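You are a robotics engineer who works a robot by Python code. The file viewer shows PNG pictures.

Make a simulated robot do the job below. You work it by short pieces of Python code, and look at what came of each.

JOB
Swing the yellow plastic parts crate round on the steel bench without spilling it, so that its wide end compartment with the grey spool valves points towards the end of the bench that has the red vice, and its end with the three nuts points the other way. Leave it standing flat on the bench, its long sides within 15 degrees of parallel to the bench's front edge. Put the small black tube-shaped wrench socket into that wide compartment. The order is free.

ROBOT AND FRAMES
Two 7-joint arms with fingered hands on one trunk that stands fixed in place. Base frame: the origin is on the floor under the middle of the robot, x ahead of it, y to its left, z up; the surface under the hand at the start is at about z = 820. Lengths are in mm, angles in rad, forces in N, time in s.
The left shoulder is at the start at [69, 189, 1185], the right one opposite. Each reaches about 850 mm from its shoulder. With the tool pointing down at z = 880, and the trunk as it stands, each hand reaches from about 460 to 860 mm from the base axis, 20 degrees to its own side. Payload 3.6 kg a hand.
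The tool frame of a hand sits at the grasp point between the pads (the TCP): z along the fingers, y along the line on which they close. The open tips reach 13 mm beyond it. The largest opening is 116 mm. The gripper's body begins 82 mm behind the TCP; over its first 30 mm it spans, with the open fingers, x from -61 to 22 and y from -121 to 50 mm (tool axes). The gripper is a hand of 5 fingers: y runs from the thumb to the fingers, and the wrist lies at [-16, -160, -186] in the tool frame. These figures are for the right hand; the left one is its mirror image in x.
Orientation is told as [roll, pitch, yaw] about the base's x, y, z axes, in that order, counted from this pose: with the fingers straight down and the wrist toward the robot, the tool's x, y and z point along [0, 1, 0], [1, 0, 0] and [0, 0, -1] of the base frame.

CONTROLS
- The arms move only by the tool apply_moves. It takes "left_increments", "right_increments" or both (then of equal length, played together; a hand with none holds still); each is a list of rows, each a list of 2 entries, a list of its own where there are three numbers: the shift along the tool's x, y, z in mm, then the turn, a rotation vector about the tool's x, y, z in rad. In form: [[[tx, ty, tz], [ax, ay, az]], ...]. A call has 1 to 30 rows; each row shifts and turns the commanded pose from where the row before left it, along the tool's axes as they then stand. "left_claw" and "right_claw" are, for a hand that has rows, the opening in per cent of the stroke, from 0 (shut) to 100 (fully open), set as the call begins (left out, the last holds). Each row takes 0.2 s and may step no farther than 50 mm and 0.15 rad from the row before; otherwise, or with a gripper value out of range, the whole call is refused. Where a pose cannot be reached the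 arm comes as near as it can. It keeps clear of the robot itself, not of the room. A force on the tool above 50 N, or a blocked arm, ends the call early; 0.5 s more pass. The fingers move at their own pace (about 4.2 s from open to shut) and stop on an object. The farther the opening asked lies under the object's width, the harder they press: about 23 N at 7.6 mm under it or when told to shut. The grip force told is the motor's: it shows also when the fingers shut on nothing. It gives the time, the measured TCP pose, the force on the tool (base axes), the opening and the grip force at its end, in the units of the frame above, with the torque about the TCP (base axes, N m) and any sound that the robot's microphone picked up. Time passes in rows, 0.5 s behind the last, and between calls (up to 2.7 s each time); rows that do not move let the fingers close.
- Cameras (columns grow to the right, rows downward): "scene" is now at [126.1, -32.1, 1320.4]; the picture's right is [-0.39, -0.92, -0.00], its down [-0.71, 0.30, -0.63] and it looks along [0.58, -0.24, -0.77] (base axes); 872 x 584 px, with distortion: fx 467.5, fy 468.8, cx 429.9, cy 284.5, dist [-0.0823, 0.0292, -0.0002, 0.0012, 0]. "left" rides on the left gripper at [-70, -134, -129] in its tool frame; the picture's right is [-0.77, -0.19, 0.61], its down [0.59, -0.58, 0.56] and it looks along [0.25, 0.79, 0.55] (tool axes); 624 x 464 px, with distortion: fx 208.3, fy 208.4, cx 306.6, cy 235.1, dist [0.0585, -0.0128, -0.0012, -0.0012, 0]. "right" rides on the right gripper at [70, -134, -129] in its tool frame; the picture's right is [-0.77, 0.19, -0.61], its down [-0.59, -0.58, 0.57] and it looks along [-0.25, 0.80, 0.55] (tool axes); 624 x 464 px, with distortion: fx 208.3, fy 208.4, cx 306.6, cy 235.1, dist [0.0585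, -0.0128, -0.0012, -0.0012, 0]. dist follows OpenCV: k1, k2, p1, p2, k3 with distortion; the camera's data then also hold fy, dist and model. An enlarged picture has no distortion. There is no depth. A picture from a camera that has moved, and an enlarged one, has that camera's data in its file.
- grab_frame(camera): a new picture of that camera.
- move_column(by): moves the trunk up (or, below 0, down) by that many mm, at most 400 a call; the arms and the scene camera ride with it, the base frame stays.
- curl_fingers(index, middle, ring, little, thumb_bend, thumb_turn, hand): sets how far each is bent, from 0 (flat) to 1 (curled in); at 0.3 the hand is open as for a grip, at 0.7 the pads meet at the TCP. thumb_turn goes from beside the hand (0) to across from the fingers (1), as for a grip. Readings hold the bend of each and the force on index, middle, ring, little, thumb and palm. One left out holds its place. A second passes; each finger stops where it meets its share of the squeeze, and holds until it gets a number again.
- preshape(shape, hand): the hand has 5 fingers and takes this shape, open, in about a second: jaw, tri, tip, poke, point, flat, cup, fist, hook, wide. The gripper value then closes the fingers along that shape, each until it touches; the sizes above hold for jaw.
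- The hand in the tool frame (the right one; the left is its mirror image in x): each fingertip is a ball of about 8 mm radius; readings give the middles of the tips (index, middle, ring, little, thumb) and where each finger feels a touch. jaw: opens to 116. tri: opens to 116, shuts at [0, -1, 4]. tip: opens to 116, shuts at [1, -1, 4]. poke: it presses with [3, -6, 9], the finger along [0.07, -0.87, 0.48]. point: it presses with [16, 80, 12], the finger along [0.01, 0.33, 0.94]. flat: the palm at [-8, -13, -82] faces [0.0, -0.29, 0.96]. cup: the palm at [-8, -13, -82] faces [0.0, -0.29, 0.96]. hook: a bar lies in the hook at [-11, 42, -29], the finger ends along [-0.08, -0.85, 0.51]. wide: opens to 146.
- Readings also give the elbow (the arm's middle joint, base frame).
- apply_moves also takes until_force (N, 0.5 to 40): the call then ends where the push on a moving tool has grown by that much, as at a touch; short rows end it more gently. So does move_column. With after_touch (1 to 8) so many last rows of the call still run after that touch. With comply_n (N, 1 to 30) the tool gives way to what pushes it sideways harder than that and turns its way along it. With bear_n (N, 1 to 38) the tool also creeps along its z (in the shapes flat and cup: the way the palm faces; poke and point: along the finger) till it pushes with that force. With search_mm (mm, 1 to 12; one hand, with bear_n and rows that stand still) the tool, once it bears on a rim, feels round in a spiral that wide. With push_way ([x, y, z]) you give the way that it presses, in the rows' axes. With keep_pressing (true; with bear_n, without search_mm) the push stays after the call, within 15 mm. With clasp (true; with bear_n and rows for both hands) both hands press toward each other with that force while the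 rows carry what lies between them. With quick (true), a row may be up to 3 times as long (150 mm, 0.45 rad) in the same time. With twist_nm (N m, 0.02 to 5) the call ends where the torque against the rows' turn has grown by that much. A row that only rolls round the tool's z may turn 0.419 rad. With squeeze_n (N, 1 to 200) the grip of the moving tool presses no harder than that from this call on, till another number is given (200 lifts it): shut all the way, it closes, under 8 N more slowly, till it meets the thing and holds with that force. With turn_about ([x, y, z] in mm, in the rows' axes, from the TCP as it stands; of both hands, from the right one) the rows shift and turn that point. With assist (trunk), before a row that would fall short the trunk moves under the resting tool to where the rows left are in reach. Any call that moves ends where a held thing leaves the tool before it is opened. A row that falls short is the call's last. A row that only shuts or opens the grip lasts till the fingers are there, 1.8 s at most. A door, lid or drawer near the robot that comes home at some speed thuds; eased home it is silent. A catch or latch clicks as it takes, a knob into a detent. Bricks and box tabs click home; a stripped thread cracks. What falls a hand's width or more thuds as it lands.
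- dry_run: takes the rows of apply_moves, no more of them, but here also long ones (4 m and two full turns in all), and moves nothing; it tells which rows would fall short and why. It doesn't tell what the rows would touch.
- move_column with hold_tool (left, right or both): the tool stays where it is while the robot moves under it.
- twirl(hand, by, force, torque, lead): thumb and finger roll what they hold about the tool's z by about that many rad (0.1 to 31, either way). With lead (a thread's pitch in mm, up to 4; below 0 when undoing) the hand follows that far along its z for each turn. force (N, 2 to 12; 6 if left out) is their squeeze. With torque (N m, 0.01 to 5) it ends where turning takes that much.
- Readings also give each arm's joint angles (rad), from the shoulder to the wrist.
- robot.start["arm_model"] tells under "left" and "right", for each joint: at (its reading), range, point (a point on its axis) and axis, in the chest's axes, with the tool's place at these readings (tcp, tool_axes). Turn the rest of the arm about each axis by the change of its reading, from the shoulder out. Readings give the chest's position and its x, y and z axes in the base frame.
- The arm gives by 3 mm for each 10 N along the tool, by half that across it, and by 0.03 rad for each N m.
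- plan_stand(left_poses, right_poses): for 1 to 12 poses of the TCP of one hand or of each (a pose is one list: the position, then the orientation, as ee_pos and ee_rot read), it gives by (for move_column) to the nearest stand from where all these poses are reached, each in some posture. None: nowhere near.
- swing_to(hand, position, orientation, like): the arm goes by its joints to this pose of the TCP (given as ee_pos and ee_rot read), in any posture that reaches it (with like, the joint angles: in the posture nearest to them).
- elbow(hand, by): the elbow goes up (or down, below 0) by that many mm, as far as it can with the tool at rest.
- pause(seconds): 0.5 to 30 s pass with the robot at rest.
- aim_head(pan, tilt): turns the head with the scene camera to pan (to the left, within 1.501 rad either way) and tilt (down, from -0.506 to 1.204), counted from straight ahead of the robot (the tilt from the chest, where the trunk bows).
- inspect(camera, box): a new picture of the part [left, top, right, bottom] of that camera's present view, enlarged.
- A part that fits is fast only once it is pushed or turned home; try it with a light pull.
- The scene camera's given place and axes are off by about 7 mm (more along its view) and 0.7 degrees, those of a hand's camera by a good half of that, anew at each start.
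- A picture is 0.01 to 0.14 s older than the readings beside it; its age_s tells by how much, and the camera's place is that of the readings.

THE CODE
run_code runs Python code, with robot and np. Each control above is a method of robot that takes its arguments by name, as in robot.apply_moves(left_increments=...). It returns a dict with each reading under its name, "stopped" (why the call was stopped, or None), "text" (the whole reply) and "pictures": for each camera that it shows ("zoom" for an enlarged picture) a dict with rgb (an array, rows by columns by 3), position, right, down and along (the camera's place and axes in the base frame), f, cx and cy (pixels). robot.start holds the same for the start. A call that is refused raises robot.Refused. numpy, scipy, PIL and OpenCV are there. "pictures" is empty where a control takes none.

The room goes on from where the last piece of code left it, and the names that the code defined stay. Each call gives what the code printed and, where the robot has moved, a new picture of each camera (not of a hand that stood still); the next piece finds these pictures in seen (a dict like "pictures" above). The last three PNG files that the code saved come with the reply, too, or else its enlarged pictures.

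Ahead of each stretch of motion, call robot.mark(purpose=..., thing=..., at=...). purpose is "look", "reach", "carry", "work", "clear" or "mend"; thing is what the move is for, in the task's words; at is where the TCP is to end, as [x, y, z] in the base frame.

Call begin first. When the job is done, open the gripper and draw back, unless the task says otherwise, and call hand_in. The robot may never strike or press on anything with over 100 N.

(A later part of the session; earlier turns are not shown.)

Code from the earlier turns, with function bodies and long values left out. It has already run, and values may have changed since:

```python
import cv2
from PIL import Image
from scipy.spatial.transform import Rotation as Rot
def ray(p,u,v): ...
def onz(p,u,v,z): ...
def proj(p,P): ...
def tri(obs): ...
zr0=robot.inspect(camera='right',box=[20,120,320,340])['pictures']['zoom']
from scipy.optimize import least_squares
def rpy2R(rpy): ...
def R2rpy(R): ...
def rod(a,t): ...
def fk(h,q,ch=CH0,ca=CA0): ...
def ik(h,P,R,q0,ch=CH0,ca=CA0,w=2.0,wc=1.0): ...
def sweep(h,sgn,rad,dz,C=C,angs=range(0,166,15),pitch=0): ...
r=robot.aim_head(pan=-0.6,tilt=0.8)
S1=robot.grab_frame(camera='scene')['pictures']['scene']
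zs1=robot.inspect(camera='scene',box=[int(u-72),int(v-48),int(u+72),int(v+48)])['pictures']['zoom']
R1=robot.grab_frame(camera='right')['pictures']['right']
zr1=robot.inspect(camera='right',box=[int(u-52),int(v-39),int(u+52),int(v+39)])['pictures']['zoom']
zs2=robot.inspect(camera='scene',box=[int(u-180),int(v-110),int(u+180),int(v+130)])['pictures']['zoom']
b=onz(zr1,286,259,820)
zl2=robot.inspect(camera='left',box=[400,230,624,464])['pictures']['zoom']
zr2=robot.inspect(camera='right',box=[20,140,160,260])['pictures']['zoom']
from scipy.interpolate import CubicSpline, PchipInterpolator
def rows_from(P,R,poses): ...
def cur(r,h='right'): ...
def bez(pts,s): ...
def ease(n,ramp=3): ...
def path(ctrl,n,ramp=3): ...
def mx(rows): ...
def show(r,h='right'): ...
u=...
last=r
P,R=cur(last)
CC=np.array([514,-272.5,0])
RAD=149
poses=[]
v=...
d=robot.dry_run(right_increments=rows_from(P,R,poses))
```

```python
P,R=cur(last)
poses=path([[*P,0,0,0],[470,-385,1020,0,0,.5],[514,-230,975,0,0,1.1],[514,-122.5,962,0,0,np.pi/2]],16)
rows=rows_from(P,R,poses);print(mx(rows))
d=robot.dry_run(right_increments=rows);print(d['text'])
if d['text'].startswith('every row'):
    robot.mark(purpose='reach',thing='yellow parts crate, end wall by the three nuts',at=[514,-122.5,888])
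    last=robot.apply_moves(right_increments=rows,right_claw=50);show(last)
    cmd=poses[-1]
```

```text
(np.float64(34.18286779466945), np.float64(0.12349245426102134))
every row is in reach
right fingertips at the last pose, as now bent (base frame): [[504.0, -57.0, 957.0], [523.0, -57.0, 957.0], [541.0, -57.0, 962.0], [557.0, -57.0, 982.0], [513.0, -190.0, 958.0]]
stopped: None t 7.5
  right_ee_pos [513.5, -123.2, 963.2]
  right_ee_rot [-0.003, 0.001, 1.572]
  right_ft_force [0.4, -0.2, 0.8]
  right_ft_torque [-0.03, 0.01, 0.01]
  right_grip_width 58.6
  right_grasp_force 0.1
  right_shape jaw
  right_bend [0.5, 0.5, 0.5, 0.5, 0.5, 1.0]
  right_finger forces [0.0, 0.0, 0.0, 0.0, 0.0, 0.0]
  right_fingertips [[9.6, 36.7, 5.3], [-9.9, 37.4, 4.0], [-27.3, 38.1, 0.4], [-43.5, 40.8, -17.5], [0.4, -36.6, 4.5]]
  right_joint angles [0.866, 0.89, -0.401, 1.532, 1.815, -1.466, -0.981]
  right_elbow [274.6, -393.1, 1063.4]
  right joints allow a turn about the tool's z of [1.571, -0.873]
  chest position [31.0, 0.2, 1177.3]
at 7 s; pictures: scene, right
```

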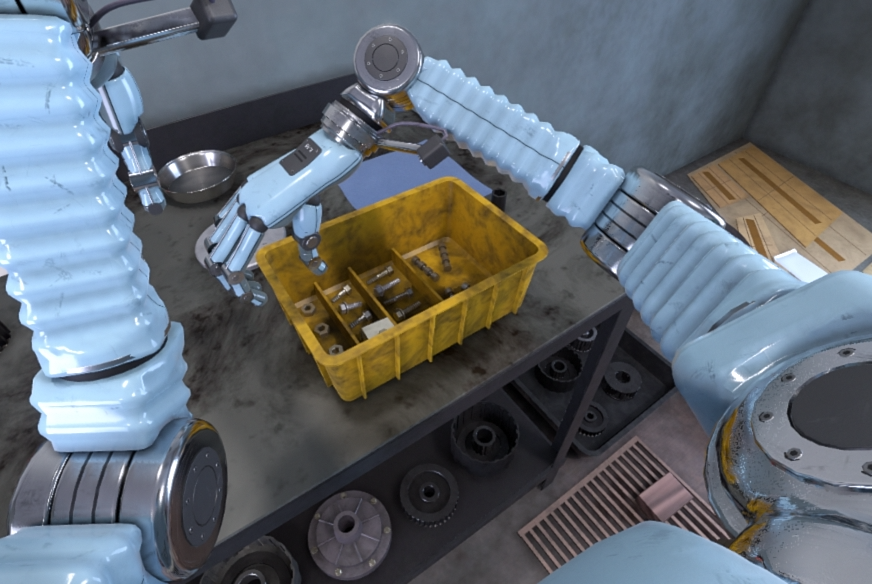

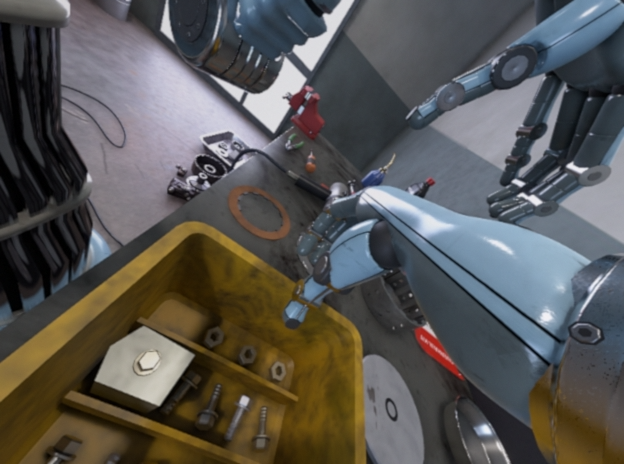

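```python
R2=seen['right'];S2=seen['scene']
zr3=robot.inspect(camera='right',box=[70,200,400,460])['pictures']['zoom']
def crate_lines(cx,cy,yaw,zt=925):
    Rz=rod(np.array([0,0,1.]),yaw);L=[]
    for hw,hl,zz in [(112,163.5,zt),(100.5,151.5,zt),(91,140,824)]:
        L.append([np.array([cx,cy,0])+Rz@np.array([sx*hw,sy*hl,zz]) for sx,sy in [(1,1),(1,-1),(-1,-1),(-1,1),(1,1)]])
    return L
def overlay(p,lines,name,scale=1):
    im=np.ascontiguousarray(p['rgb']).copy()
    if scale!=1: im=cv2.resize(im,None,fx=scale,fy=scale,interpolation=cv2.INTER_CUBIC)
    for l in lines:
        for a,b in zip(l[:-1],l[1:]):
            pts=[a+(b-a)*s for s in np.linspace(0,1,30)]
            pts=[(proj(p,q)+.5)*scale-.5 for q in pts if (q-p['position'])@p['along']>0.35*np.linalg.norm(q-p['position'])]
            if len(pts)>1: cv2.polylines(im,[np.int32(np.array(pts)*16)],False,(0,255,255),1,cv2.LINE_AA,4)
    Image.fromarray(im).save(name)
overlay(zr3,crate_lines(514,-272,0),'o1.png',1.5)
overlay(zs2,crate_lines(514,-272,0),'o2.png')
```

```text
at 7 s; pictures: o1.png, o2.png
```

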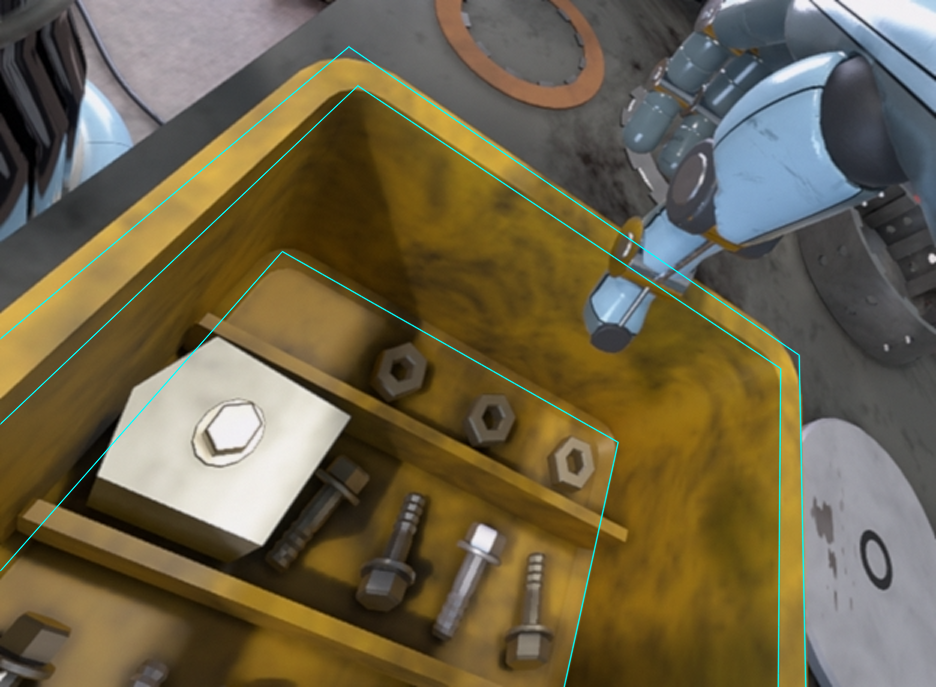

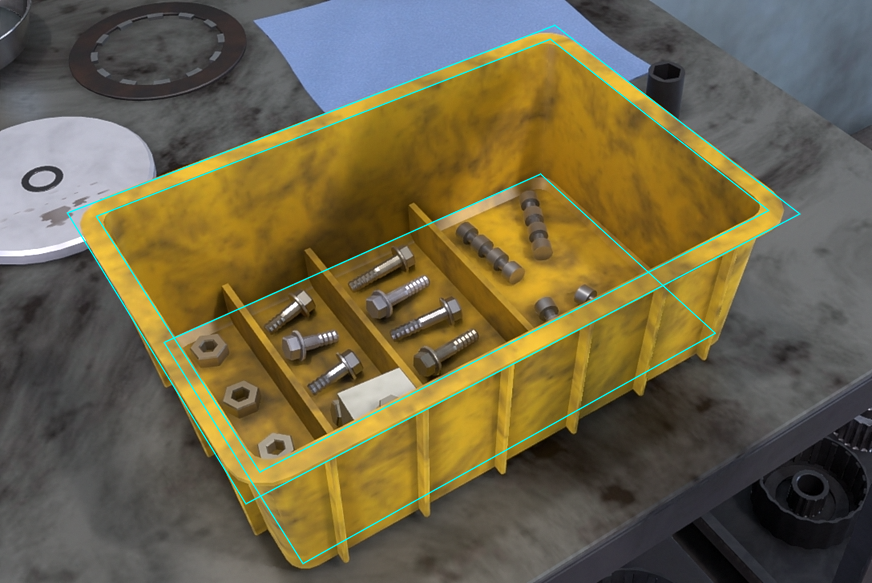

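```python
P,R=cmd
poses=path([[*P,0,0,np.pi/2],[513,-122,887,0,0,np.pi/2]],5,2)
rows=rows_from(P,R,poses);print(mx(rows))
last=robot.apply_moves(right_increments=rows,right_claw=36);cmd=poses[-1];show(last)
if not last['stopped']:
    Z=[[0,0,0],[0,0,0]]
    last=robot.apply_moves(right_increments=[Z]*3,right_claw=0);show(last)
```

```text
(np.float64(23.440104022006814), np.float64(0.0))
stopped: None t 9.0
  right_ee_pos [512.6, -122.9, 885.9]
  right_ee_rot [0.0, -0.001, 1.571]
  right_ft_force [0.2, 0.2, 0.3]
  right_ft_torque [0.0, 0.03, 0.0]
  right_grip_width 42.2
  right_grasp_force 0.1
  right_shape jaw
  right_bend [0.56, 0.55, 0.56, 0.56, 0.55, 1.0]
  right_finger forces [0.1, 0.1, 0.1, 0.0, 0.0, 0.1]
  right_fingertips [[9.5, 29.5, 4.1], [-9.7, 29.3, 4.2], [-27.3, 28.8, 1.2], [-44.4, 32.2, -17.6], [0.2, -29.1, 5.2]]
  right_joint angles [0.764, 0.826, -0.44, 1.471, 1.747, -1.396, -1.11]
  right_elbow [258.0, -384.5, 1028.6]
  right joints allow a turn about the tool's z of [2.094, -0.873]
  chest position [31.0, 0.3, 1177.3]
stopped: None t 11.5
  right_ee_pos [511.3, -123.7, 885.1]
  right_ee_rot [-0.004, -0.017, 1.574]
  right_ft_force [2.2, 0.6, 0.0]
  right_mean force [0.3, 0.75, -0.04]
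  right_ft_torque [0.64, -0.06, 0.07]
  right_grip_width 7.7
  right_grasp_force 22.6
  right_shape jaw
  right_bend [0.71, 0.71, 0.71, 0.72, 0.6, 1.0]
  right_finger forces [17.5, 8.2, 1.7, 2.2, 29.3, 0.0]
  right_fingertips [[10.1, 4.4, 5.2], [-9.4, 4.8, 4.9], [-27.2, 6.3, 0.2], [-43.8, 6.6, -15.7], [0.2, -13.2, 0.2]]
  right_touch [[10.5, -0.8, 4.3], [-8.9, -0.8, 4.2], [-27.6, 0.1, -1.5], [-44.0, 0.6, -16.1], [2.8, -3.3, -18.7]]
  right_joint angles [0.756, 0.822, -0.431, 1.466, 1.758, -1.393, -1.126]
  right_elbow [257.2, -385.3, 1027.6]
  right joints allow a turn about the tool's z of [2.094, -0.873]
  chest position [30.6, -0.5, 1177.0]
at 12 s; pictures: scene, right
```

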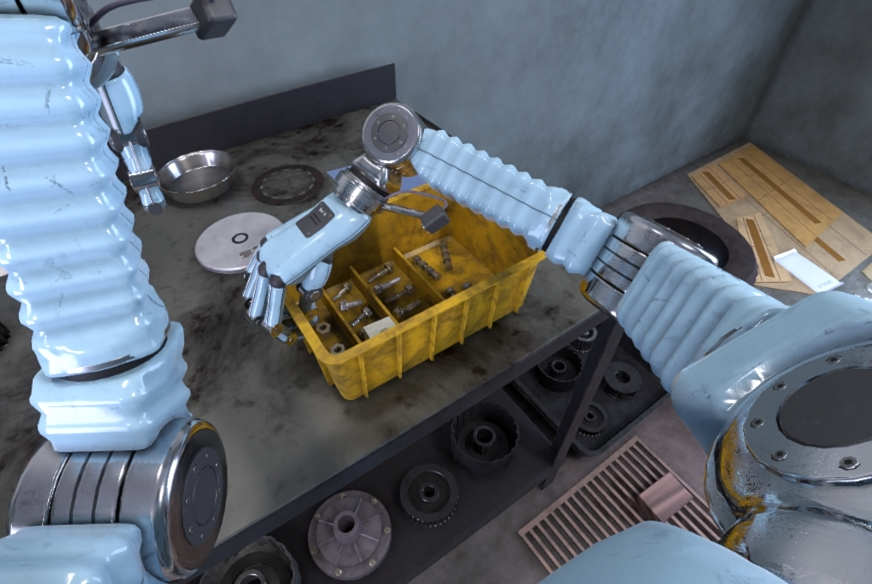

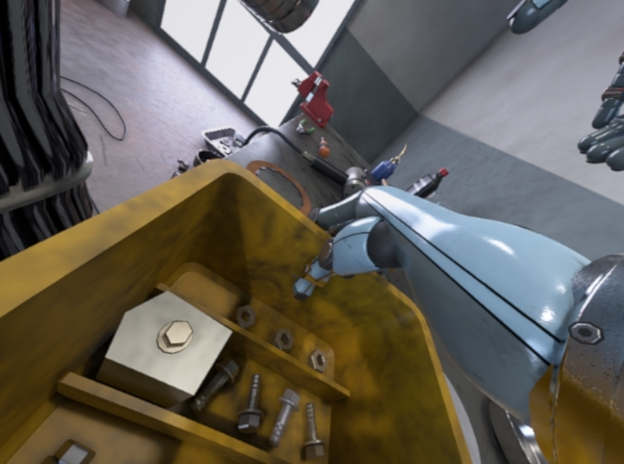

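```python
print('cloth near edge',onz(zr1,190,117,820),onz(zr1,357,226,820))
RG=seen['right']
def swing_pose(deg):
    # deg: clockwise angle turned so far
    a=np.radians(90-deg);k=min(1,deg/90);k=k*(2-k)
    c=np.array([513,-272+22*k,887.])
    return c+150*np.array([np.cos(a),np.sin(a),0]),rpy2R([0,0,a])
poses=[swing_pose(45*s) for s in ease(10,3)]
rows=rows_from(*cmd,poses);print(mx(rows))
robot.mark(purpose='work',thing='yellow parts crate: swing it half round on the bench',at=[float(x) for x in swing_pose(180)[0]])
last=robot.apply_moves(right_increments=rows);cmd=poses[-1];show(last);print(cmd[0],R2rpy(cmd[1]))
```

```text
cloth near edge [ 660.268 -463.153  820.   ] [ 666.233 -571.166  820.   ]
(np.float64(15.965323284118636), np.float64(0.10908307824964583))
stopped: None t 14.3
  right_ee_pos [619.2, -150.4, 886.2]
  right_ee_rot [0.003, -0.017, 0.795]
  right_ft_force [1.5, -0.5, -0.3]
  right_ft_torque [0.51, -0.38, 0.31]
  right_grip_width 8.4
  right_grasp_force 23.5
  right_shape jaw
  right_bend [0.71, 0.71, 0.71, 0.71, 0.6, 1.0]
  right_finger forces [16.3, 8.5, 3.3, 3.3, 30.5, 0.0]
  right_fingertips [[10.1, 4.4, 5.2], [-8.7, 5.3, 3.9], [-27.2, 6.3, 0.2], [-43.0, 7.4, -17.0], [0.8, -13.2, 1.2]]
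  right_touch [[10.2, -0.5, 3.7], [-8.6, -1.2, 4.7], [-27.6, 0.3, -1.0], [-43.1, 2.3, -16.7], [3.8, -2.9, -19.5]]
  right_joint angles [0.735, 0.843, -0.452, 1.534, 1.297, -0.962, -0.368]
  right_elbow [251.3, -391.2, 1029.6]
  right joints allow a turn about the tool's z of [1.396, -0.698]
  chest position [30.4, -0.7, 1177.5]
[ 619.066 -149.434  887.   ] [0.    0.    0.785]
at 14 s; pictures: scene, right
```

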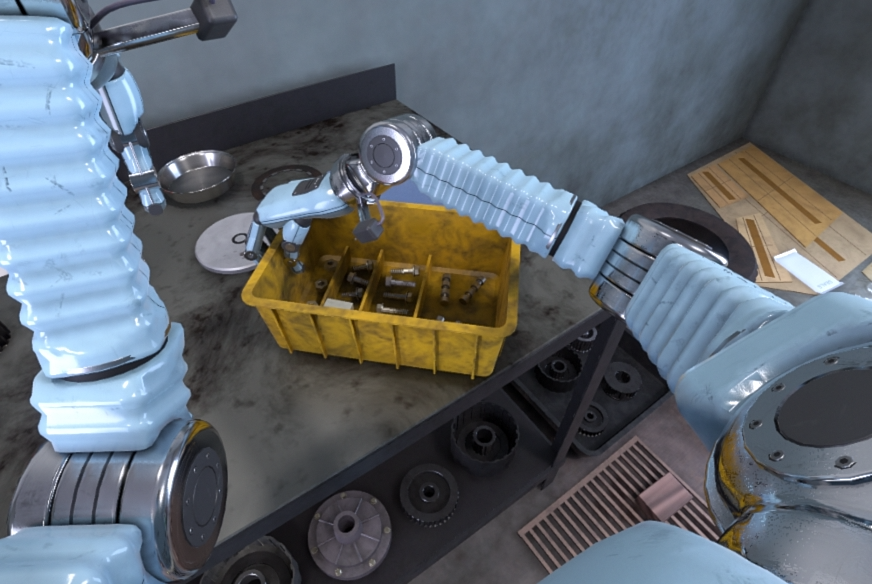

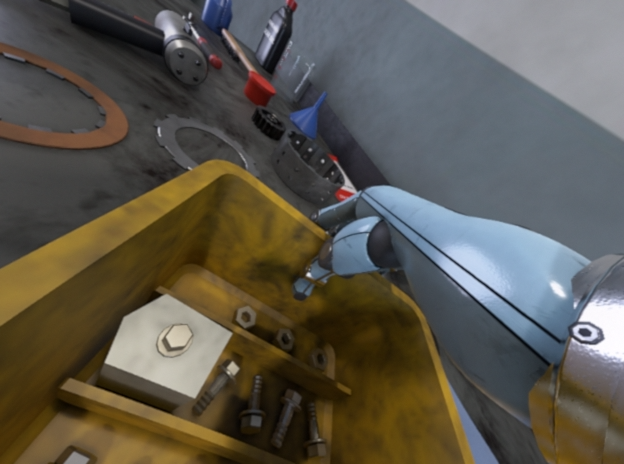

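```python
S3=seen['scene']
zs4=robot.inspect(camera='scene',box=[220,170,560,400])['pictures']['zoom']
P,R=cur(last)
lag=np.radians(2)
a=last['right_ee_rot'][2]+lag
c=P[:2]-150*np.array([np.cos(a),np.sin(a)]);print(c)
overlay(zs4,crate_lines(c[0],c[1],a-np.pi/2)[:2],'o1.png')
fy=PchipInterpolator([45,82,135,182],[-255.5,-236,-238,-272]);fx=PchipInterpolator([45,90,150,182],[513,509,508,513])
def swing_pose2(deg):
    a=np.radians(90-deg)
    return np.array([fx(deg),fy(deg),887.])+150*np.array([np.cos(a),np.sin(a),0]),rpy2R([0,0,a])
foot=np.array([(sx*x,sy*y) for sx in(1,-1) for sy in (1,-1) for x,y in [(91,141),(102,122),(61,152)]])
for deg in range(45,183,8):
    P,R=swing_pose2(deg);a=np.radians(90-deg)+lag;c=P[:2]-150*np.array([np.cos(a),np.sin(a)])
    F=c+foot@rod(np.array([0,0,1.]),a-np.pi/2)[:2,:2].T
    print(deg,c,'cloth %.0f'%np.min(np.hypot(np.maximum(655-F[:,0],0),np.maximum(F[:,1]+333,0))),'minx %.0f'%F[:,0].min())
poses=[swing_pose2(45+137*s) for s in ease(24,3)]
rows=rows_from(*cmd,poses);print(mx(rows))
print(robot.dry_run(right_increments=rows)['text'])
```

```text
[ 517.958 -261.08 ]
45 [ 516.766 -259.137] cloth 94 minx 354
53 [ 515.275 -253.554] cloth 77 minx 348
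61 [ 513.77  -248.336] cloth 60 minx 346
69 [ 512.309 -244.135] cloth 43 minx 347
77 [ 510.946 -241.609] cloth 24 minx 348
85 [ 509.74  -241.214] cloth 13 minx 351
93 [ 508.731 -241.323] cloth 7 minx 356
101 [ 507.789 -241.424] cloth 10 minx 348
109 [ 506.887 -241.515] cloth 21 minx 344
117 [ 506.043 -241.597] cloth 37 minx 340
125 [ 505.272 -241.673] cloth 55 minx 337
133 [ 504.592 -241.747] cloth 38 minx 338
141 [ 504.017 -242.521] cloth 17 minx 343
149 [ 503.56 -245.47] cloth 17 minx 350
157 [ 503.571 -250.231] cloth 9 minx 360
165 [ 504.425 -256.361] cloth 17 minx 371
173 [ 505.845 -263.416] cloth 29 minx 386
181 [ 507.547 -270.954] cloth 43 minx 403
(np.float64(19.034803541899933), np.float64(0.11278778656755847))
every row is in reach
right fingertips at the last pose, as now bent (base frame): [[518.0, -427.0, 882.0], [499.0, -428.0, 883.0], [480.0, -428.0, 888.0], [465.0, -428.0, 904.0], [509.0, -410.0, 886.0]]
at 14 s; pictures: scene, o1.png
```

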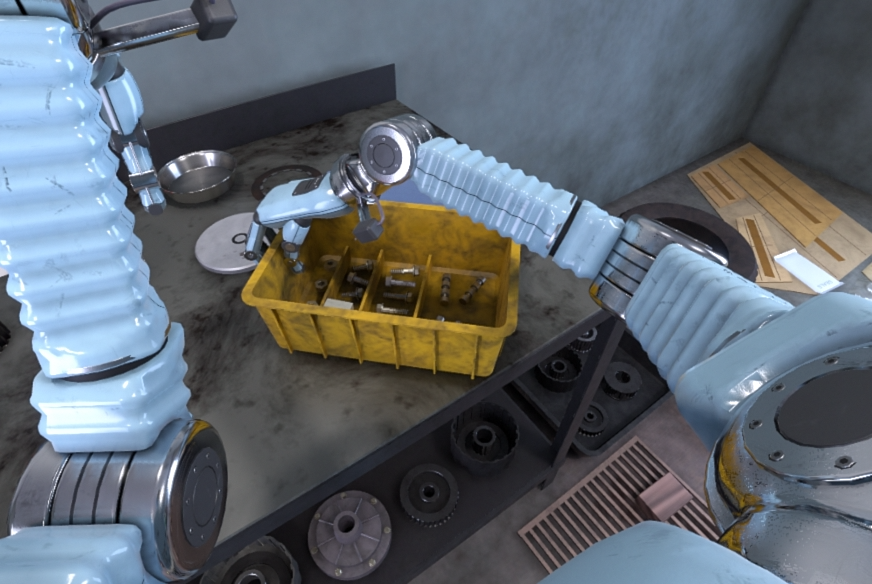

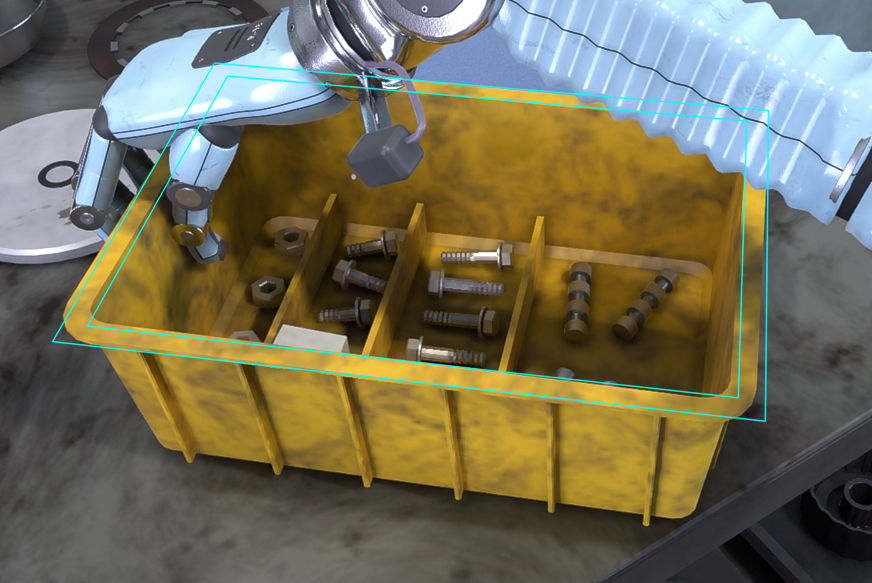

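```python
robot.mark(purpose='work',thing='yellow parts crate: swing it half round on the bench',at=[float(x) for x in poses[-1][0]])
last=robot.apply_moves(right_increments=rows);cmd=poses[-1];show(last);print(cmd[0],R2rpy(cmd[1]))
```

```text
stopped: None t 19.6
  right_ee_pos [507.7, -424.2, 886.7]
  right_ee_rot [0.001, -0.018, -1.595]
  right_ft_force [-1.1, -0.5, -7.0]
  right_ft_torque [-0.7, -0.12, 0.16]
  right_grip_width 10.6
  right_grasp_force 23.3
  right_shape jaw
  right_bend [0.71, 0.71, 0.71, 0.71, 0.6, 1.0]
  right_finger forces [18.1, 9.3, 3.2, 0.8, 30.7, 0.0]
  right_fingertips [[7.8, 3.9, 4.3], [-10.1, 5.6, 4.4], [-27.9, 6.3, -2.3], [-43.9, 7.6, -18.4], [0.3, -13.2, 0.7]]
  right_touch [[8.8, -0.5, 3.6], [-10.4, -1.3, 3.2], [-28.4, 0.0, -1.9], [-44.8, 1.8, -17.9], [2.6, -2.6, -19.0]]
  right_joint angles [0.614, 0.286, 0.164, 1.649, -0.724, -1.993, 1.122]
  right_elbow [243.4, -263.8, 932.5]
  right joints allow a turn about the tool's z of [1.047, -2.967]
  chest position [30.6, -0.8, 1177.4]
[ 507.765 -421.909  887.   ] [ 0.     0.    -1.606]
at 20 s; pictures: scene, right
```

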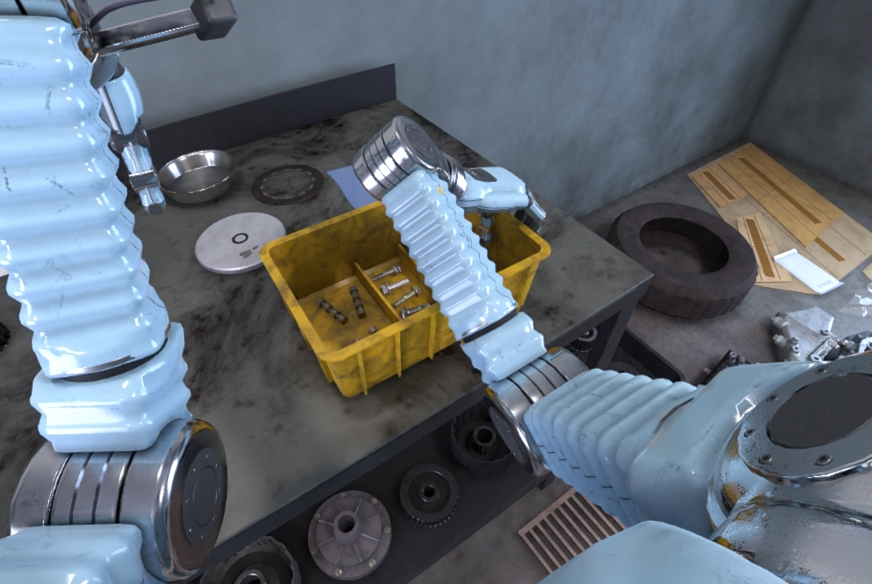

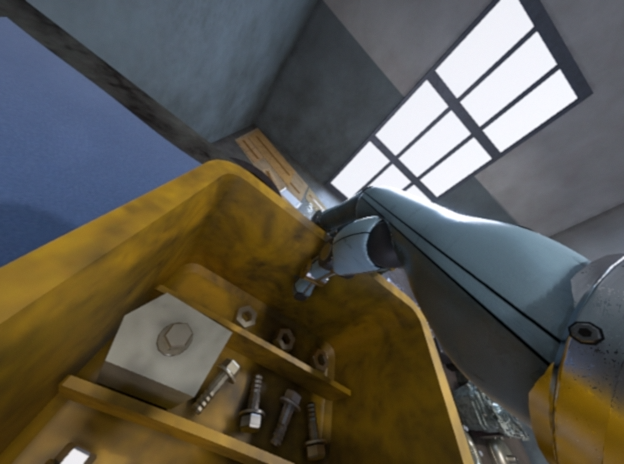

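```python
zs5=robot.inspect(camera='scene',box=[230,170,570,410])['pictures']['zoom']
overlay(zs5,crate_lines(510,-274,0)[:2],'o1.png')
y0=-1.606
up=path([[508,-423,887,0,0,y0],[508,-423,950,0,0,y0+0.03],[510,-425,1000,0,0,y0+0.3],[590,-515,990,0,0,-0.55],[612,-533,915,0,0,-0.2]],16)
for p,r_ in up: print(p,R2rpy(r_)[2])
rows=rows_from(*cmd,up);print(mx(rows))
rest=[(np.array(p[:3],float),rpy2R(p[3:])) for p in [[617,-536,848,0,0,-.2],[610,-530,980,0,0,-.2],[540,-350,985,0,0,-.1],[512,-170,975,0,0,0],[512,-158,920,0,0,0],[512,-158,852,0,0,0]]]
print(robot.dry_run(right_increments=rows_from(*cmd,up+rest))['text'])
```

```text
[ 508.004 -423.004  890.8  ] -1.6038478769875901
[ 508.087 -423.094  900.727] -1.5947310051821368
[ 508.672 -423.736  916.074] -1.568790776114092
[ 510.47  -425.724  932.237] -1.5206892230806268
[ 513.886 -429.51   946.344] -1.4525002390547093
[ 519.196 -435.388  958.009] -1.364445645304367
[ 526.505 -443.457  966.876] -1.2576468803571235
[ 535.75  -453.625  972.625] -1.134125
[ 546.703 -465.601  974.968] -0.9968006772795154
[ 558.967 -478.903  973.649] -0.8494942025016844
[ 571.978 -492.853  968.448] -0.6969254832320197
[ 585.003 -506.578  959.176] -0.5447140442955305
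[ 597.143 -519.012  945.678] -0.3993790277767238
[ 606.128 -527.774  930.467] -0.28469533988721224
[ 610.589 -531.812  919.456] -0.221758999229291
[ 612. -533.  915.] -0.2
(np.float64(22.003987746646626), np.float64(0.1525687192696647))
every row is in reach
right fingertips at the last pose, as now bent (base frame): [[515.0, -150.0, 848.0], [516.0, -169.0, 848.0], [517.0, -187.0, 854.0], [518.0, -203.0, 870.0], [498.0, -159.0, 851.0]]
at 20 s; pictures: scene, o1.png
```

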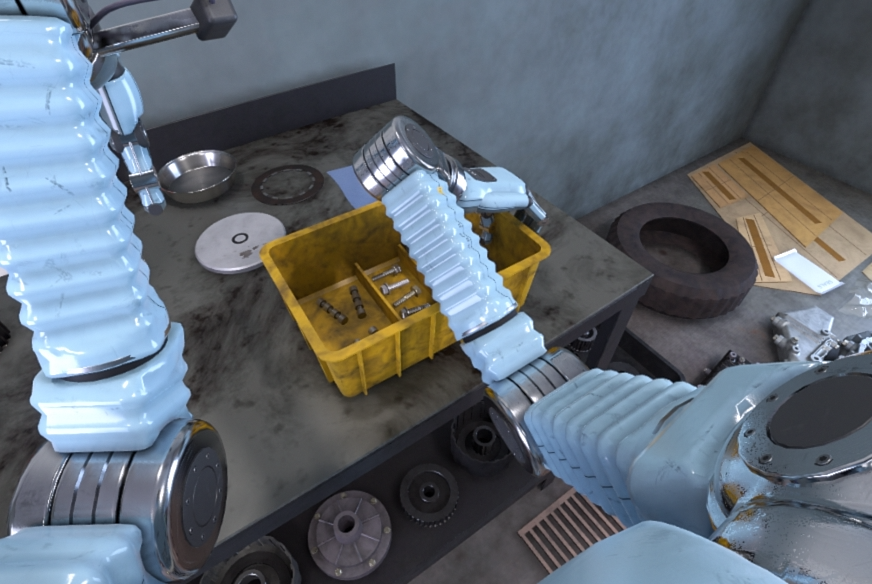

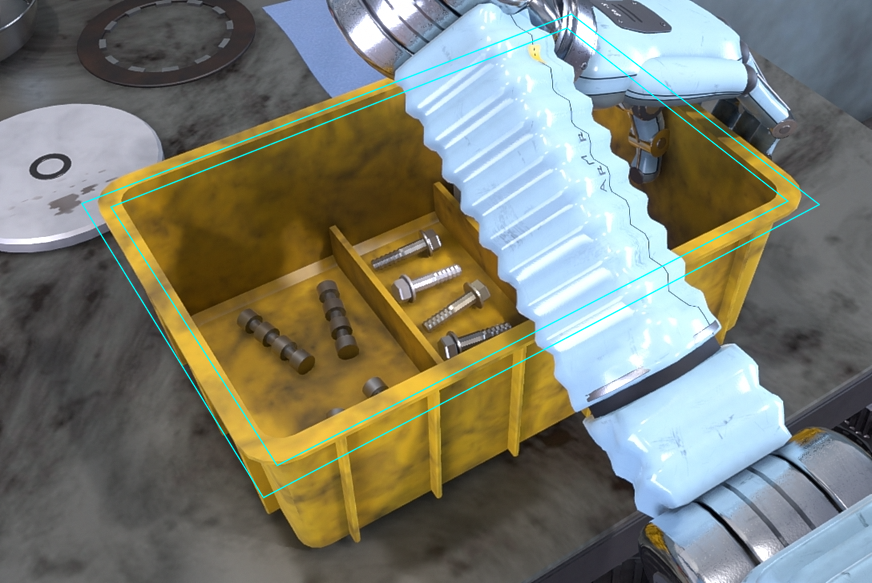

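```python
robot.mark(purpose='clear',thing='yellow parts crate',at=[508,-422,885])
pz=(cmd[0]+[0,0,-2],cmd[1])
last=robot.apply_moves(right_increments=rows_from(*cmd,[pz])+[Z,Z,Z],right_claw=42);cmd=pz;show(last)
if not last['stopped'] and last['right_grip_width']>34:
    poses=path([[*cmd[0],0,0,y0],[508,-425,955,0,0,y0+0.03],[510,-425,1005,0,0,y0+0.3],[590,-515,990,0,0,-0.55],[612,-533,905,0,0,-0.2]],17)
    rows=rows_from(*cmd,poses);print(mx(rows))
    robot.mark(purpose='reach',thing='black wrench socket',at=[617,-536,848])
    last=robot.apply_moves(right_increments=rows,right_claw=50);cmd=poses[-1];show(last)
```

```text
stopped: None t 20.9
  right_ee_pos [507.5, -421.6, 885.7]
  right_ee_rot [0.0, -0.003, -1.606]
  right_ft_force [0.9, 0.1, -0.1]
  right_mean force [-0.16, -0.11, -0.08]
  right_ft_torque [0.01, 0.01, 0.01]
  right_grip_width 49.4
  right_grasp_force 0.0
  right_shape jaw
  right_bend [0.53, 0.53, 0.54, 0.54, 0.53, 1.0]
  right_finger forces [0.1, 0.1, 0.0, 0.1, 0.0, 0.0]
  right_fingertips [[9.3, 31.5, 4.5], [-10.4, 32.2, 5.7], [-28.2, 32.3, -1.3], [-44.1, 35.0, -16.2], [-0.5, -33.8, 5.3]]
  right_joint angles [0.627, 0.262, 0.195, 1.635, -0.749, -1.984, 1.108]
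  right_elbow [243.3, -256.0, 930.6]
  right joints allow a turn about the tool's z of [1.047, -2.967]
  chest position [30.2, -0.4, 1176.9]
(np.float64(22.017770505068942), np.float64(0.142332774836895))
stopped: None t 24.8
  right_ee_pos [612.1, -532.8, 904.4]
  right_ee_rot [-0.001, -0.001, -0.198]
  right_ft_force [-0.7, 0.1, 0.2]
  right_ft_torque [0.02, 0.0, 0.01]
  right_grip_width 58.1
  right_grasp_force 0.1
  right_shape jaw
  right_bend [0.5, 0.5, 0.5, 0.5, 0.5, 1.0]
  right_finger forces [0.1, 0.0, 0.1, 0.0, 0.1, 0.0]
  right_fingertips [[8.2, 36.4, 4.3], [-10.4, 37.0, 5.6], [-28.4, 36.9, -1.4], [-44.3, 40.6, -15.9], [0.4, -38.2, 4.9]]
  right_joint angles [0.651, 0.576, 0.691, 1.292, 0.421, -1.304, -0.403]
  right_elbow [242.1, -353.2, 979.0]
  right joints allow a turn about the tool's z of [1.571, -0.524]
  chest position [30.2, -0.6, 1177.2]
at 25 s; pictures: scene, right
```

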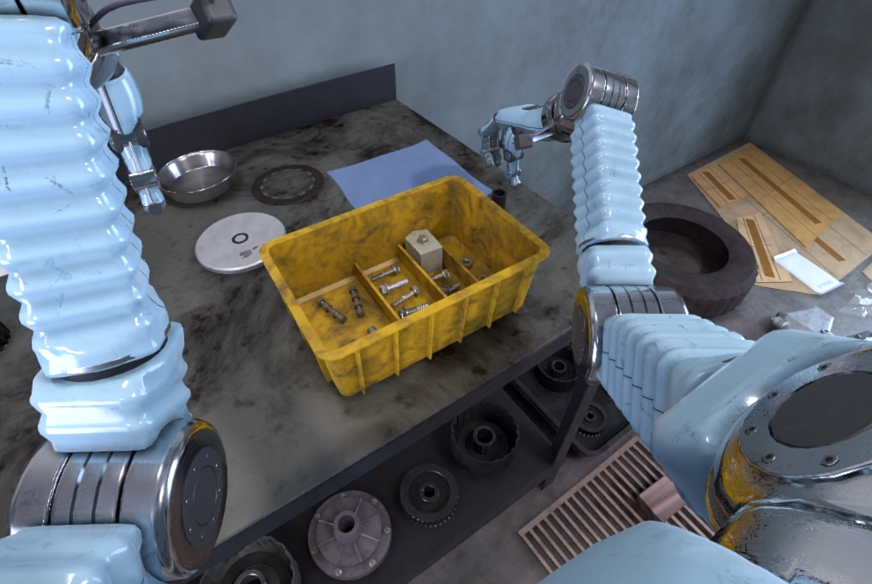

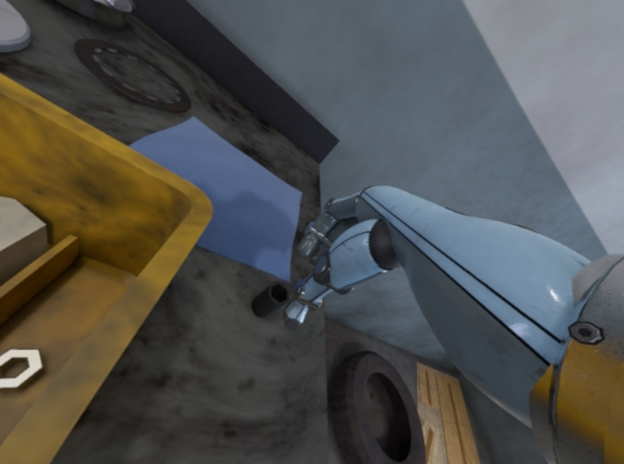

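```python
zr4=robot.inspect(camera='right',box=[225,235,345,325])['pictures']['zoom']
zs6=robot.inspect(camera='scene',box=[230,170,570,410])['pictures']['zoom']
```

```text
at 25 s; pictures: 045_zoom.png, 046_zoom.png
```

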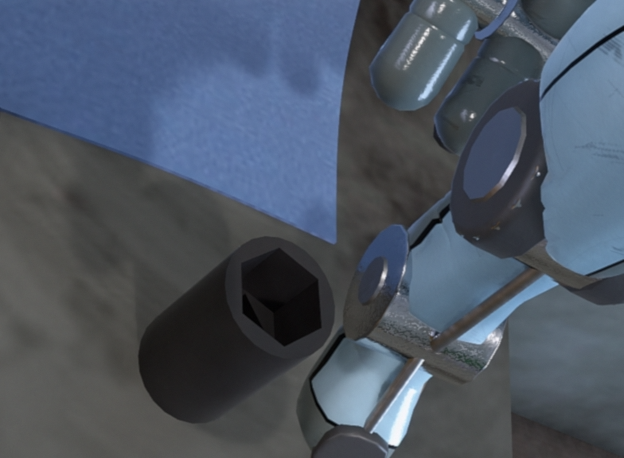

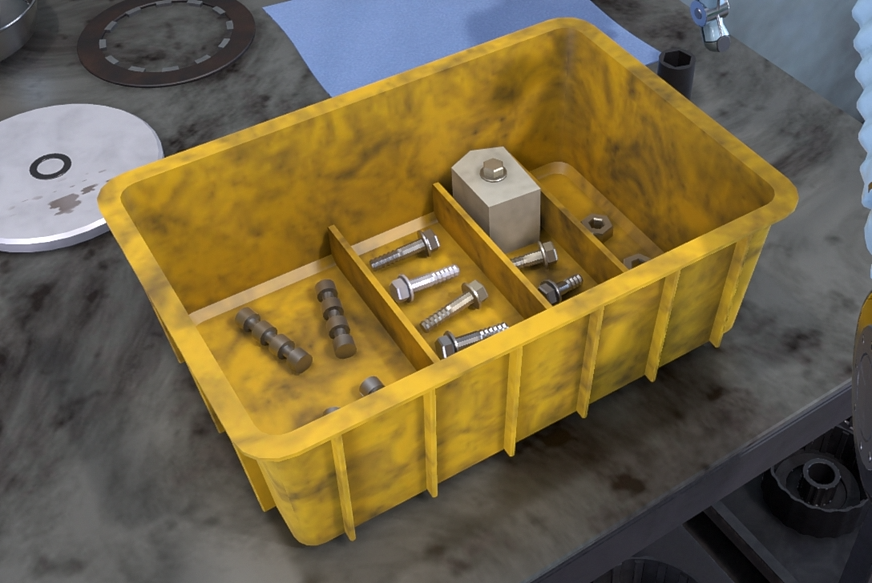

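```python
print(tri([(zr4,279,298),(zr1,328,218)]),tri([(zr4,279,298),(zs1,441,286)]))
for zz in (852,856,858,860): print(zz,onz(zr4,279,298,zz))
def circ(c,r): return [np.array(c)+r*np.array([np.cos(t),np.sin(t),0]) for t in np.linspace(0,2*np.pi,25)]
top=[(226,280),(236,252),(268,237),(305,252),(330,290),(333,320),(315,350),(288,359),(255,345),(232,315)]
bot=[(139,360),(146,390),(165,412),(195,423)]
def f(x): return [np.linalg.norm(onz(zr4,u,v,x[3])[:2]-x[:2])-x[2] for u,v in top]+[np.linalg.norm(onz(zr4,u,v,820)[:2]-x[:2])-x[2] for u,v in bot]
s=least_squares(f,[617,-536,13,858]);print(s.x,s.fun)
for n,(u,v) in dict(D1=(243,315),D0=(301,365),C1=(324,286),C0=(346,352),A=(368,383),B=(330,414)).items(): print(n,onz(zs6,u,v,831))
for n,(u,v) in dict(Lin1=(125,212),Lin2=(250,412),Lout1=(103,215),Lout2=(232,440),Nin1=(300,427),Nin2=(760,207),Nout1=(290,457),Nout2=(780,218),Fin1=(150,177),Fin2=(545,29),Rin1=(600,47),Rin2=(765,178)).items(): print(n,onz(zs6,u,v,925))
for n,(u,v) in dict(ribN1=(351,541),ribN2=(433,497),ribN3=(509,456),ribN4=(582,418),ribN5=(651,381),ribN6=(716,347)).items(): print(n,onz(zs6,u,v,822))
```

```text
(array([ 614.225, -532.996,  860.795]), [1.6845390067204131, 1.6845390067204173]) (array([ 617.314, -534.087,  855.121]), [0.18212136094629194, 0.1821213609463602])
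852 [ 619.259 -535.854  852.   ]
856 [ 616.551 -533.701  856.   ]
858 [ 615.197 -532.625  858.   ]
860 [ 613.843 -531.549  860.   ]
[ 616.001 -533.189   13.292  857.729] [-0.13  -0.047  0.087  0.106 -0.019 -0.011 -0.259  0.116  0.111  0.07  -0.181  0.087  0.048  0.023]
D1 [ 585.824 -170.613  831.   ]
D0 [ 531.165 -181.667  831.   ]
C1 [ 579.906 -222.076  831.   ]
C0 [ 525.221 -207.791  831.   ]
A [ 497.786 -207.076  831.   ]
B [ 490.422 -178.914  831.   ]
Lin1 [ 601.834 -127.216  925.   ]
Lin2 [ 442.057 -125.137  925.   ]
Lout1 [ 606.159 -116.69   925.   ]
Lout2 [ 432.391 -111.976  925.   ]
Nin1 [ 421.869 -139.941  925.   ]
Nin2 [ 413.911 -409.678  925.   ]
Nout1 [ 409.825 -129.022  925.   ]
Nout2 [ 401.534 -412.441  925.   ]
Fin1 [ 621.501 -149.001  925.   ]
Fin2 [ 616.944 -413.151  925.   ]
Rin1 [ 581.045 -430.019  925.   ]
Rin2 [ 429.874 -428.366  925.   ]
ribN1 [ 418.658 -151.92   822.   ]
ribN2 [ 417.506 -200.576  822.   ]
ribN3 [ 416.489 -248.632  822.   ]
ribN4 [ 414.677 -297.089  822.   ]
ribN5 [ 413.486 -346.1    822.   ]
ribN6 [ 411.792 -394.544  822.   ]
at 25 s; pictures: none, as the robot has not moved
```

```python
poses=path([[*cmd[0],0,0,-.2],[616,-533.5,885,0,0,-.2],[616,-533.5,849,0,0,-.2]],4,2)
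rows=rows_from(*cmd,poses);print(mx(rows))
robot.mark(purpose='reach',thing='black wrench socket',at=[616,-533.5,849])
last=robot.apply_moves(right_increments=rows,right_claw=44);cmd=poses[-1];show(last)
if not last['stopped'] and max(last['right_finger forces'])<1:
    last=robot.apply_moves(right_increments=[Z]*2,right_claw=0,squeeze_n=12);show(last)
    zr5=robot.inspect(camera='right',box=[245,205,365,295])['pictures']['zoom']
```

```text
(np.float64(22.498685160680655), np.float64(0.0))
stopped: None t 26.0
  right_ee_pos [617.1, -534.1, 851.2]
  right_ee_rot [-0.001, -0.001, -0.198]
  right_ft_force [-0.4, 0.2, -0.2]
  right_ft_torque [0.02, 0.01, -0.01]
  right_grip_width 51.8
  right_grasp_force 0.1
  right_shape jaw
  right_bend [0.52, 0.52, 0.52, 0.52, 0.52, 1.0]
  right_finger forces [0.0, 0.1, 0.1, 0.0, 0.1, 0.0]
  right_fingertips [[8.6, 32.8, 4.8], [-11.1, 34.3, 4.7], [-28.7, 33.7, -1.2], [-44.1, 37.0, -16.7], [-0.3, -33.8, 4.3]]
  right_joint angles [0.618, 0.541, 0.688, 1.183, 0.435, -1.155, -0.457]
  right_elbow [232.8, -346.4, 967.1]
  right joints allow a turn about the tool's z of [1.396, -0.524]
  chest position [30.2, -0.6, 1177.2]
stopped: None t 28.1
  right_ee_pos [616.9, -533.9, 851.2]
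  right_ee_rot [-0.001, -0.001, -0.198]
  right_ft_force [0.0, -0.2, 0.0]
  right_mean force [0.04, 0.1, 0.05]
  right_ft_torque [-0.05, 0.01, 0.02]
  right_grip_width 21.5
  right_grasp_force 9.7
  right_shape jaw
  right_bend [0.62, 0.63, 0.66, 0.66, 0.63, 1.0]
  right_finger forces [4.0, 1.8, 0.0, 0.0, 5.6, 0.1]
  right_fingertips [[8.5, 18.8, 4.8], [-10.3, 17.5, 4.1], [-28.2, 14.4, -0.6], [-43.3, 17.3, -16.7], [0.4, -19.0, 5.4]]
  right_touch [[7.0, 14.1, 5.0], [-6.4, 12.2, 4.1], None, None, [0.1, -12.0, 5.7]]
  right_joint angles [0.618, 0.539, 0.688, 1.185, 0.435, -1.155, -0.457]
  right_elbow [232.7, -348.4, 966.0]
  right joints allow a turn about the tool's z of [1.396, -0.524]
  chest position [30.2, -0.6, 1177.2]
at 28 s; pictures: scene, right, 049_zoom.png
```

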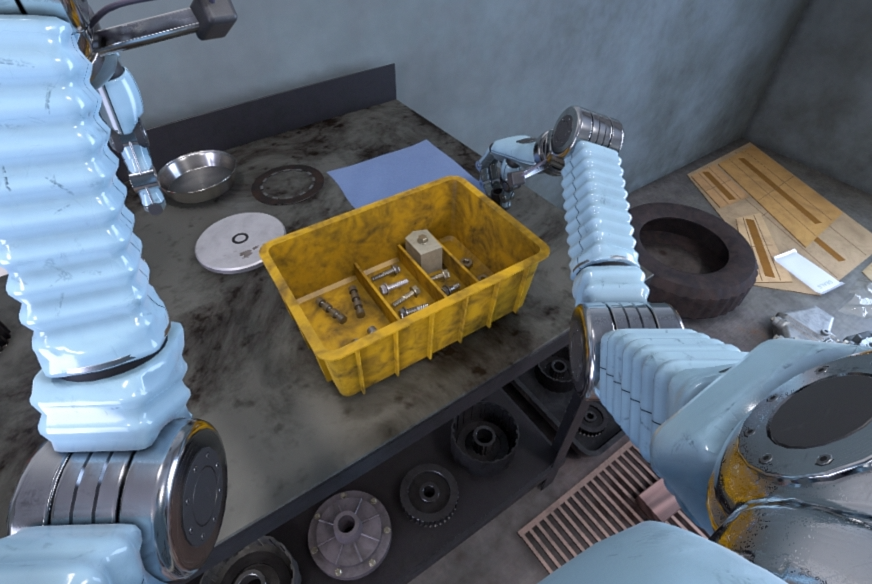

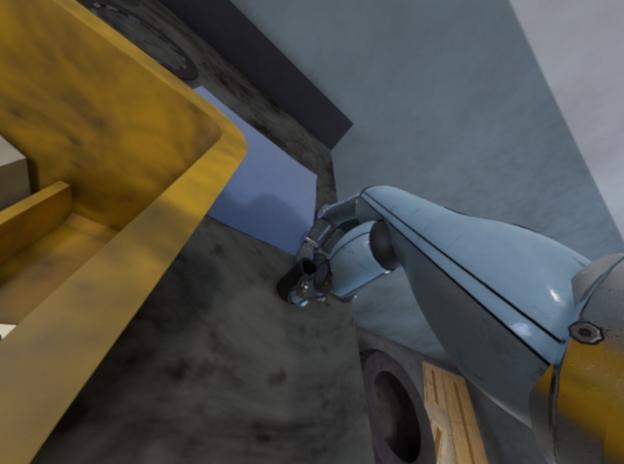

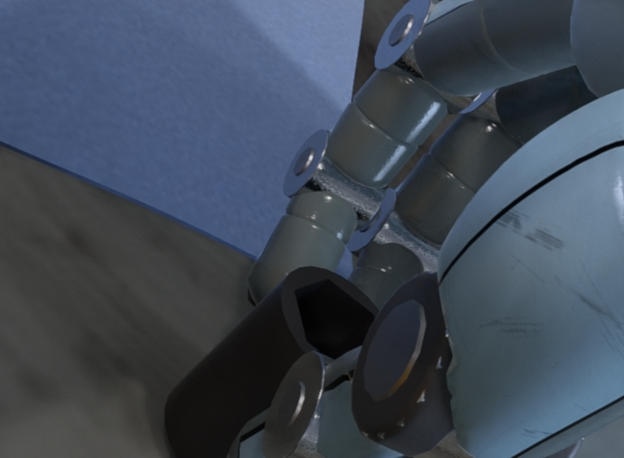

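```python
poses=path([[*cmd[0],0,0,-.2],[616,-538,1020,0,0,-.2],[580,-450,1000,0,0,-.15],[514,-190,1000,0,0,-.05],[512,-163,950,0,0,-.03]],17)
for p,r_ in poses: print(p)
rows=rows_from(*cmd,poses);print(mx(rows))
d=robot.dry_run(right_increments=rows+rows_from(*poses[-1],[(np.array([512,-159,853.]),poses[-1][1])]));print(d['text'])
ok=all(p[2]>968 for p,_ in poses if -470<p[1]<-390)
if ok and d['text'].startswith('every row'):
    robot.mark(purpose='carry',thing='black wrench socket into the wide compartment',at=[512,-159,854])
    last=robot.apply_moves(right_increments=rows);cmd=poses[-1];show(last)
    zr6=robot.inspect(camera='right',box=[150,200,410,400])['pictures']['zoom']
    zs7=robot.inspect(camera='scene',box=[210,190,450,400])['pictures']['zoom']
```

```text
[ 615.957 -533.643  858.409]
[ 615.428 -532.909  881.382]
[ 613.306 -528.105  912.683]
[ 609.005 -516.782  940.685]
[ 602.872 -499.212  961.343]
[ 595.118 -475.615  975.914]
[ 586.007 -446.497  985.484]
[ 575.854 -412.652  990.977]
[ 565.027 -375.156  993.15 ]
[ 553.943 -335.374  992.592]
[ 543.075 -294.956  989.731]
[ 532.946 -255.838  984.824]
[ 524.129 -220.243  977.965]
[ 517.253 -190.679  969.082]
[ 513.386 -172.086  959.565]
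[ 512.188 -164.794  952.758]
[ 512. -163.  950.]
(np.float64(41.951208820425364), np.float64(0.017411148439963463))
every row is in reach
right fingertips at the last pose, as now bent (base frame): [[531.0, -152.0, 848.0], [529.0, -171.0, 849.0], [525.0, -188.0, 853.0], [527.0, -204.0, 870.0], [492.0, -160.0, 848.0]]
stopped: stopped in row 7 (right hand): the held thing left the tool; the commanded pose is now the measured one t 30.0
  right_ee_pos [592.6, -468.3, 978.0]
  right_ee_rot [-0.007, -0.001, -0.163]
  right_ft_force [0.8, -0.2, -0.5]
  right_ft_torque [-0.01, -0.01, 0.02]
  right_grip_width 2.6
  right_grasp_force 0.0
  right_shape jaw
  right_bend [0.69, 0.69, 0.71, 0.71, 0.69, 1.0]
  right_finger forces [0.0, 0.0, 0.0, 0.0, 0.0, 0.1]
  right_fingertips [[8.8, 9.0, 4.3], [-9.7, 9.6, 4.7], [-27.7, 6.5, -0.1], [-44.4, 8.9, -16.3], [0.2, -11.1, 4.4]]
  right_joint angles [0.661, 0.536, 0.635, 1.632, 0.387, -1.583, -0.251]
  right_elbow [246.8, -338.4, 974.1]
  right joints allow a turn about the tool's z of [1.745, -1.047]
  chest position [30.3, -0.8, 1176.9]
at 30 s; pictures: scene, right, 053_zoom.png, 054_zoom.png
```

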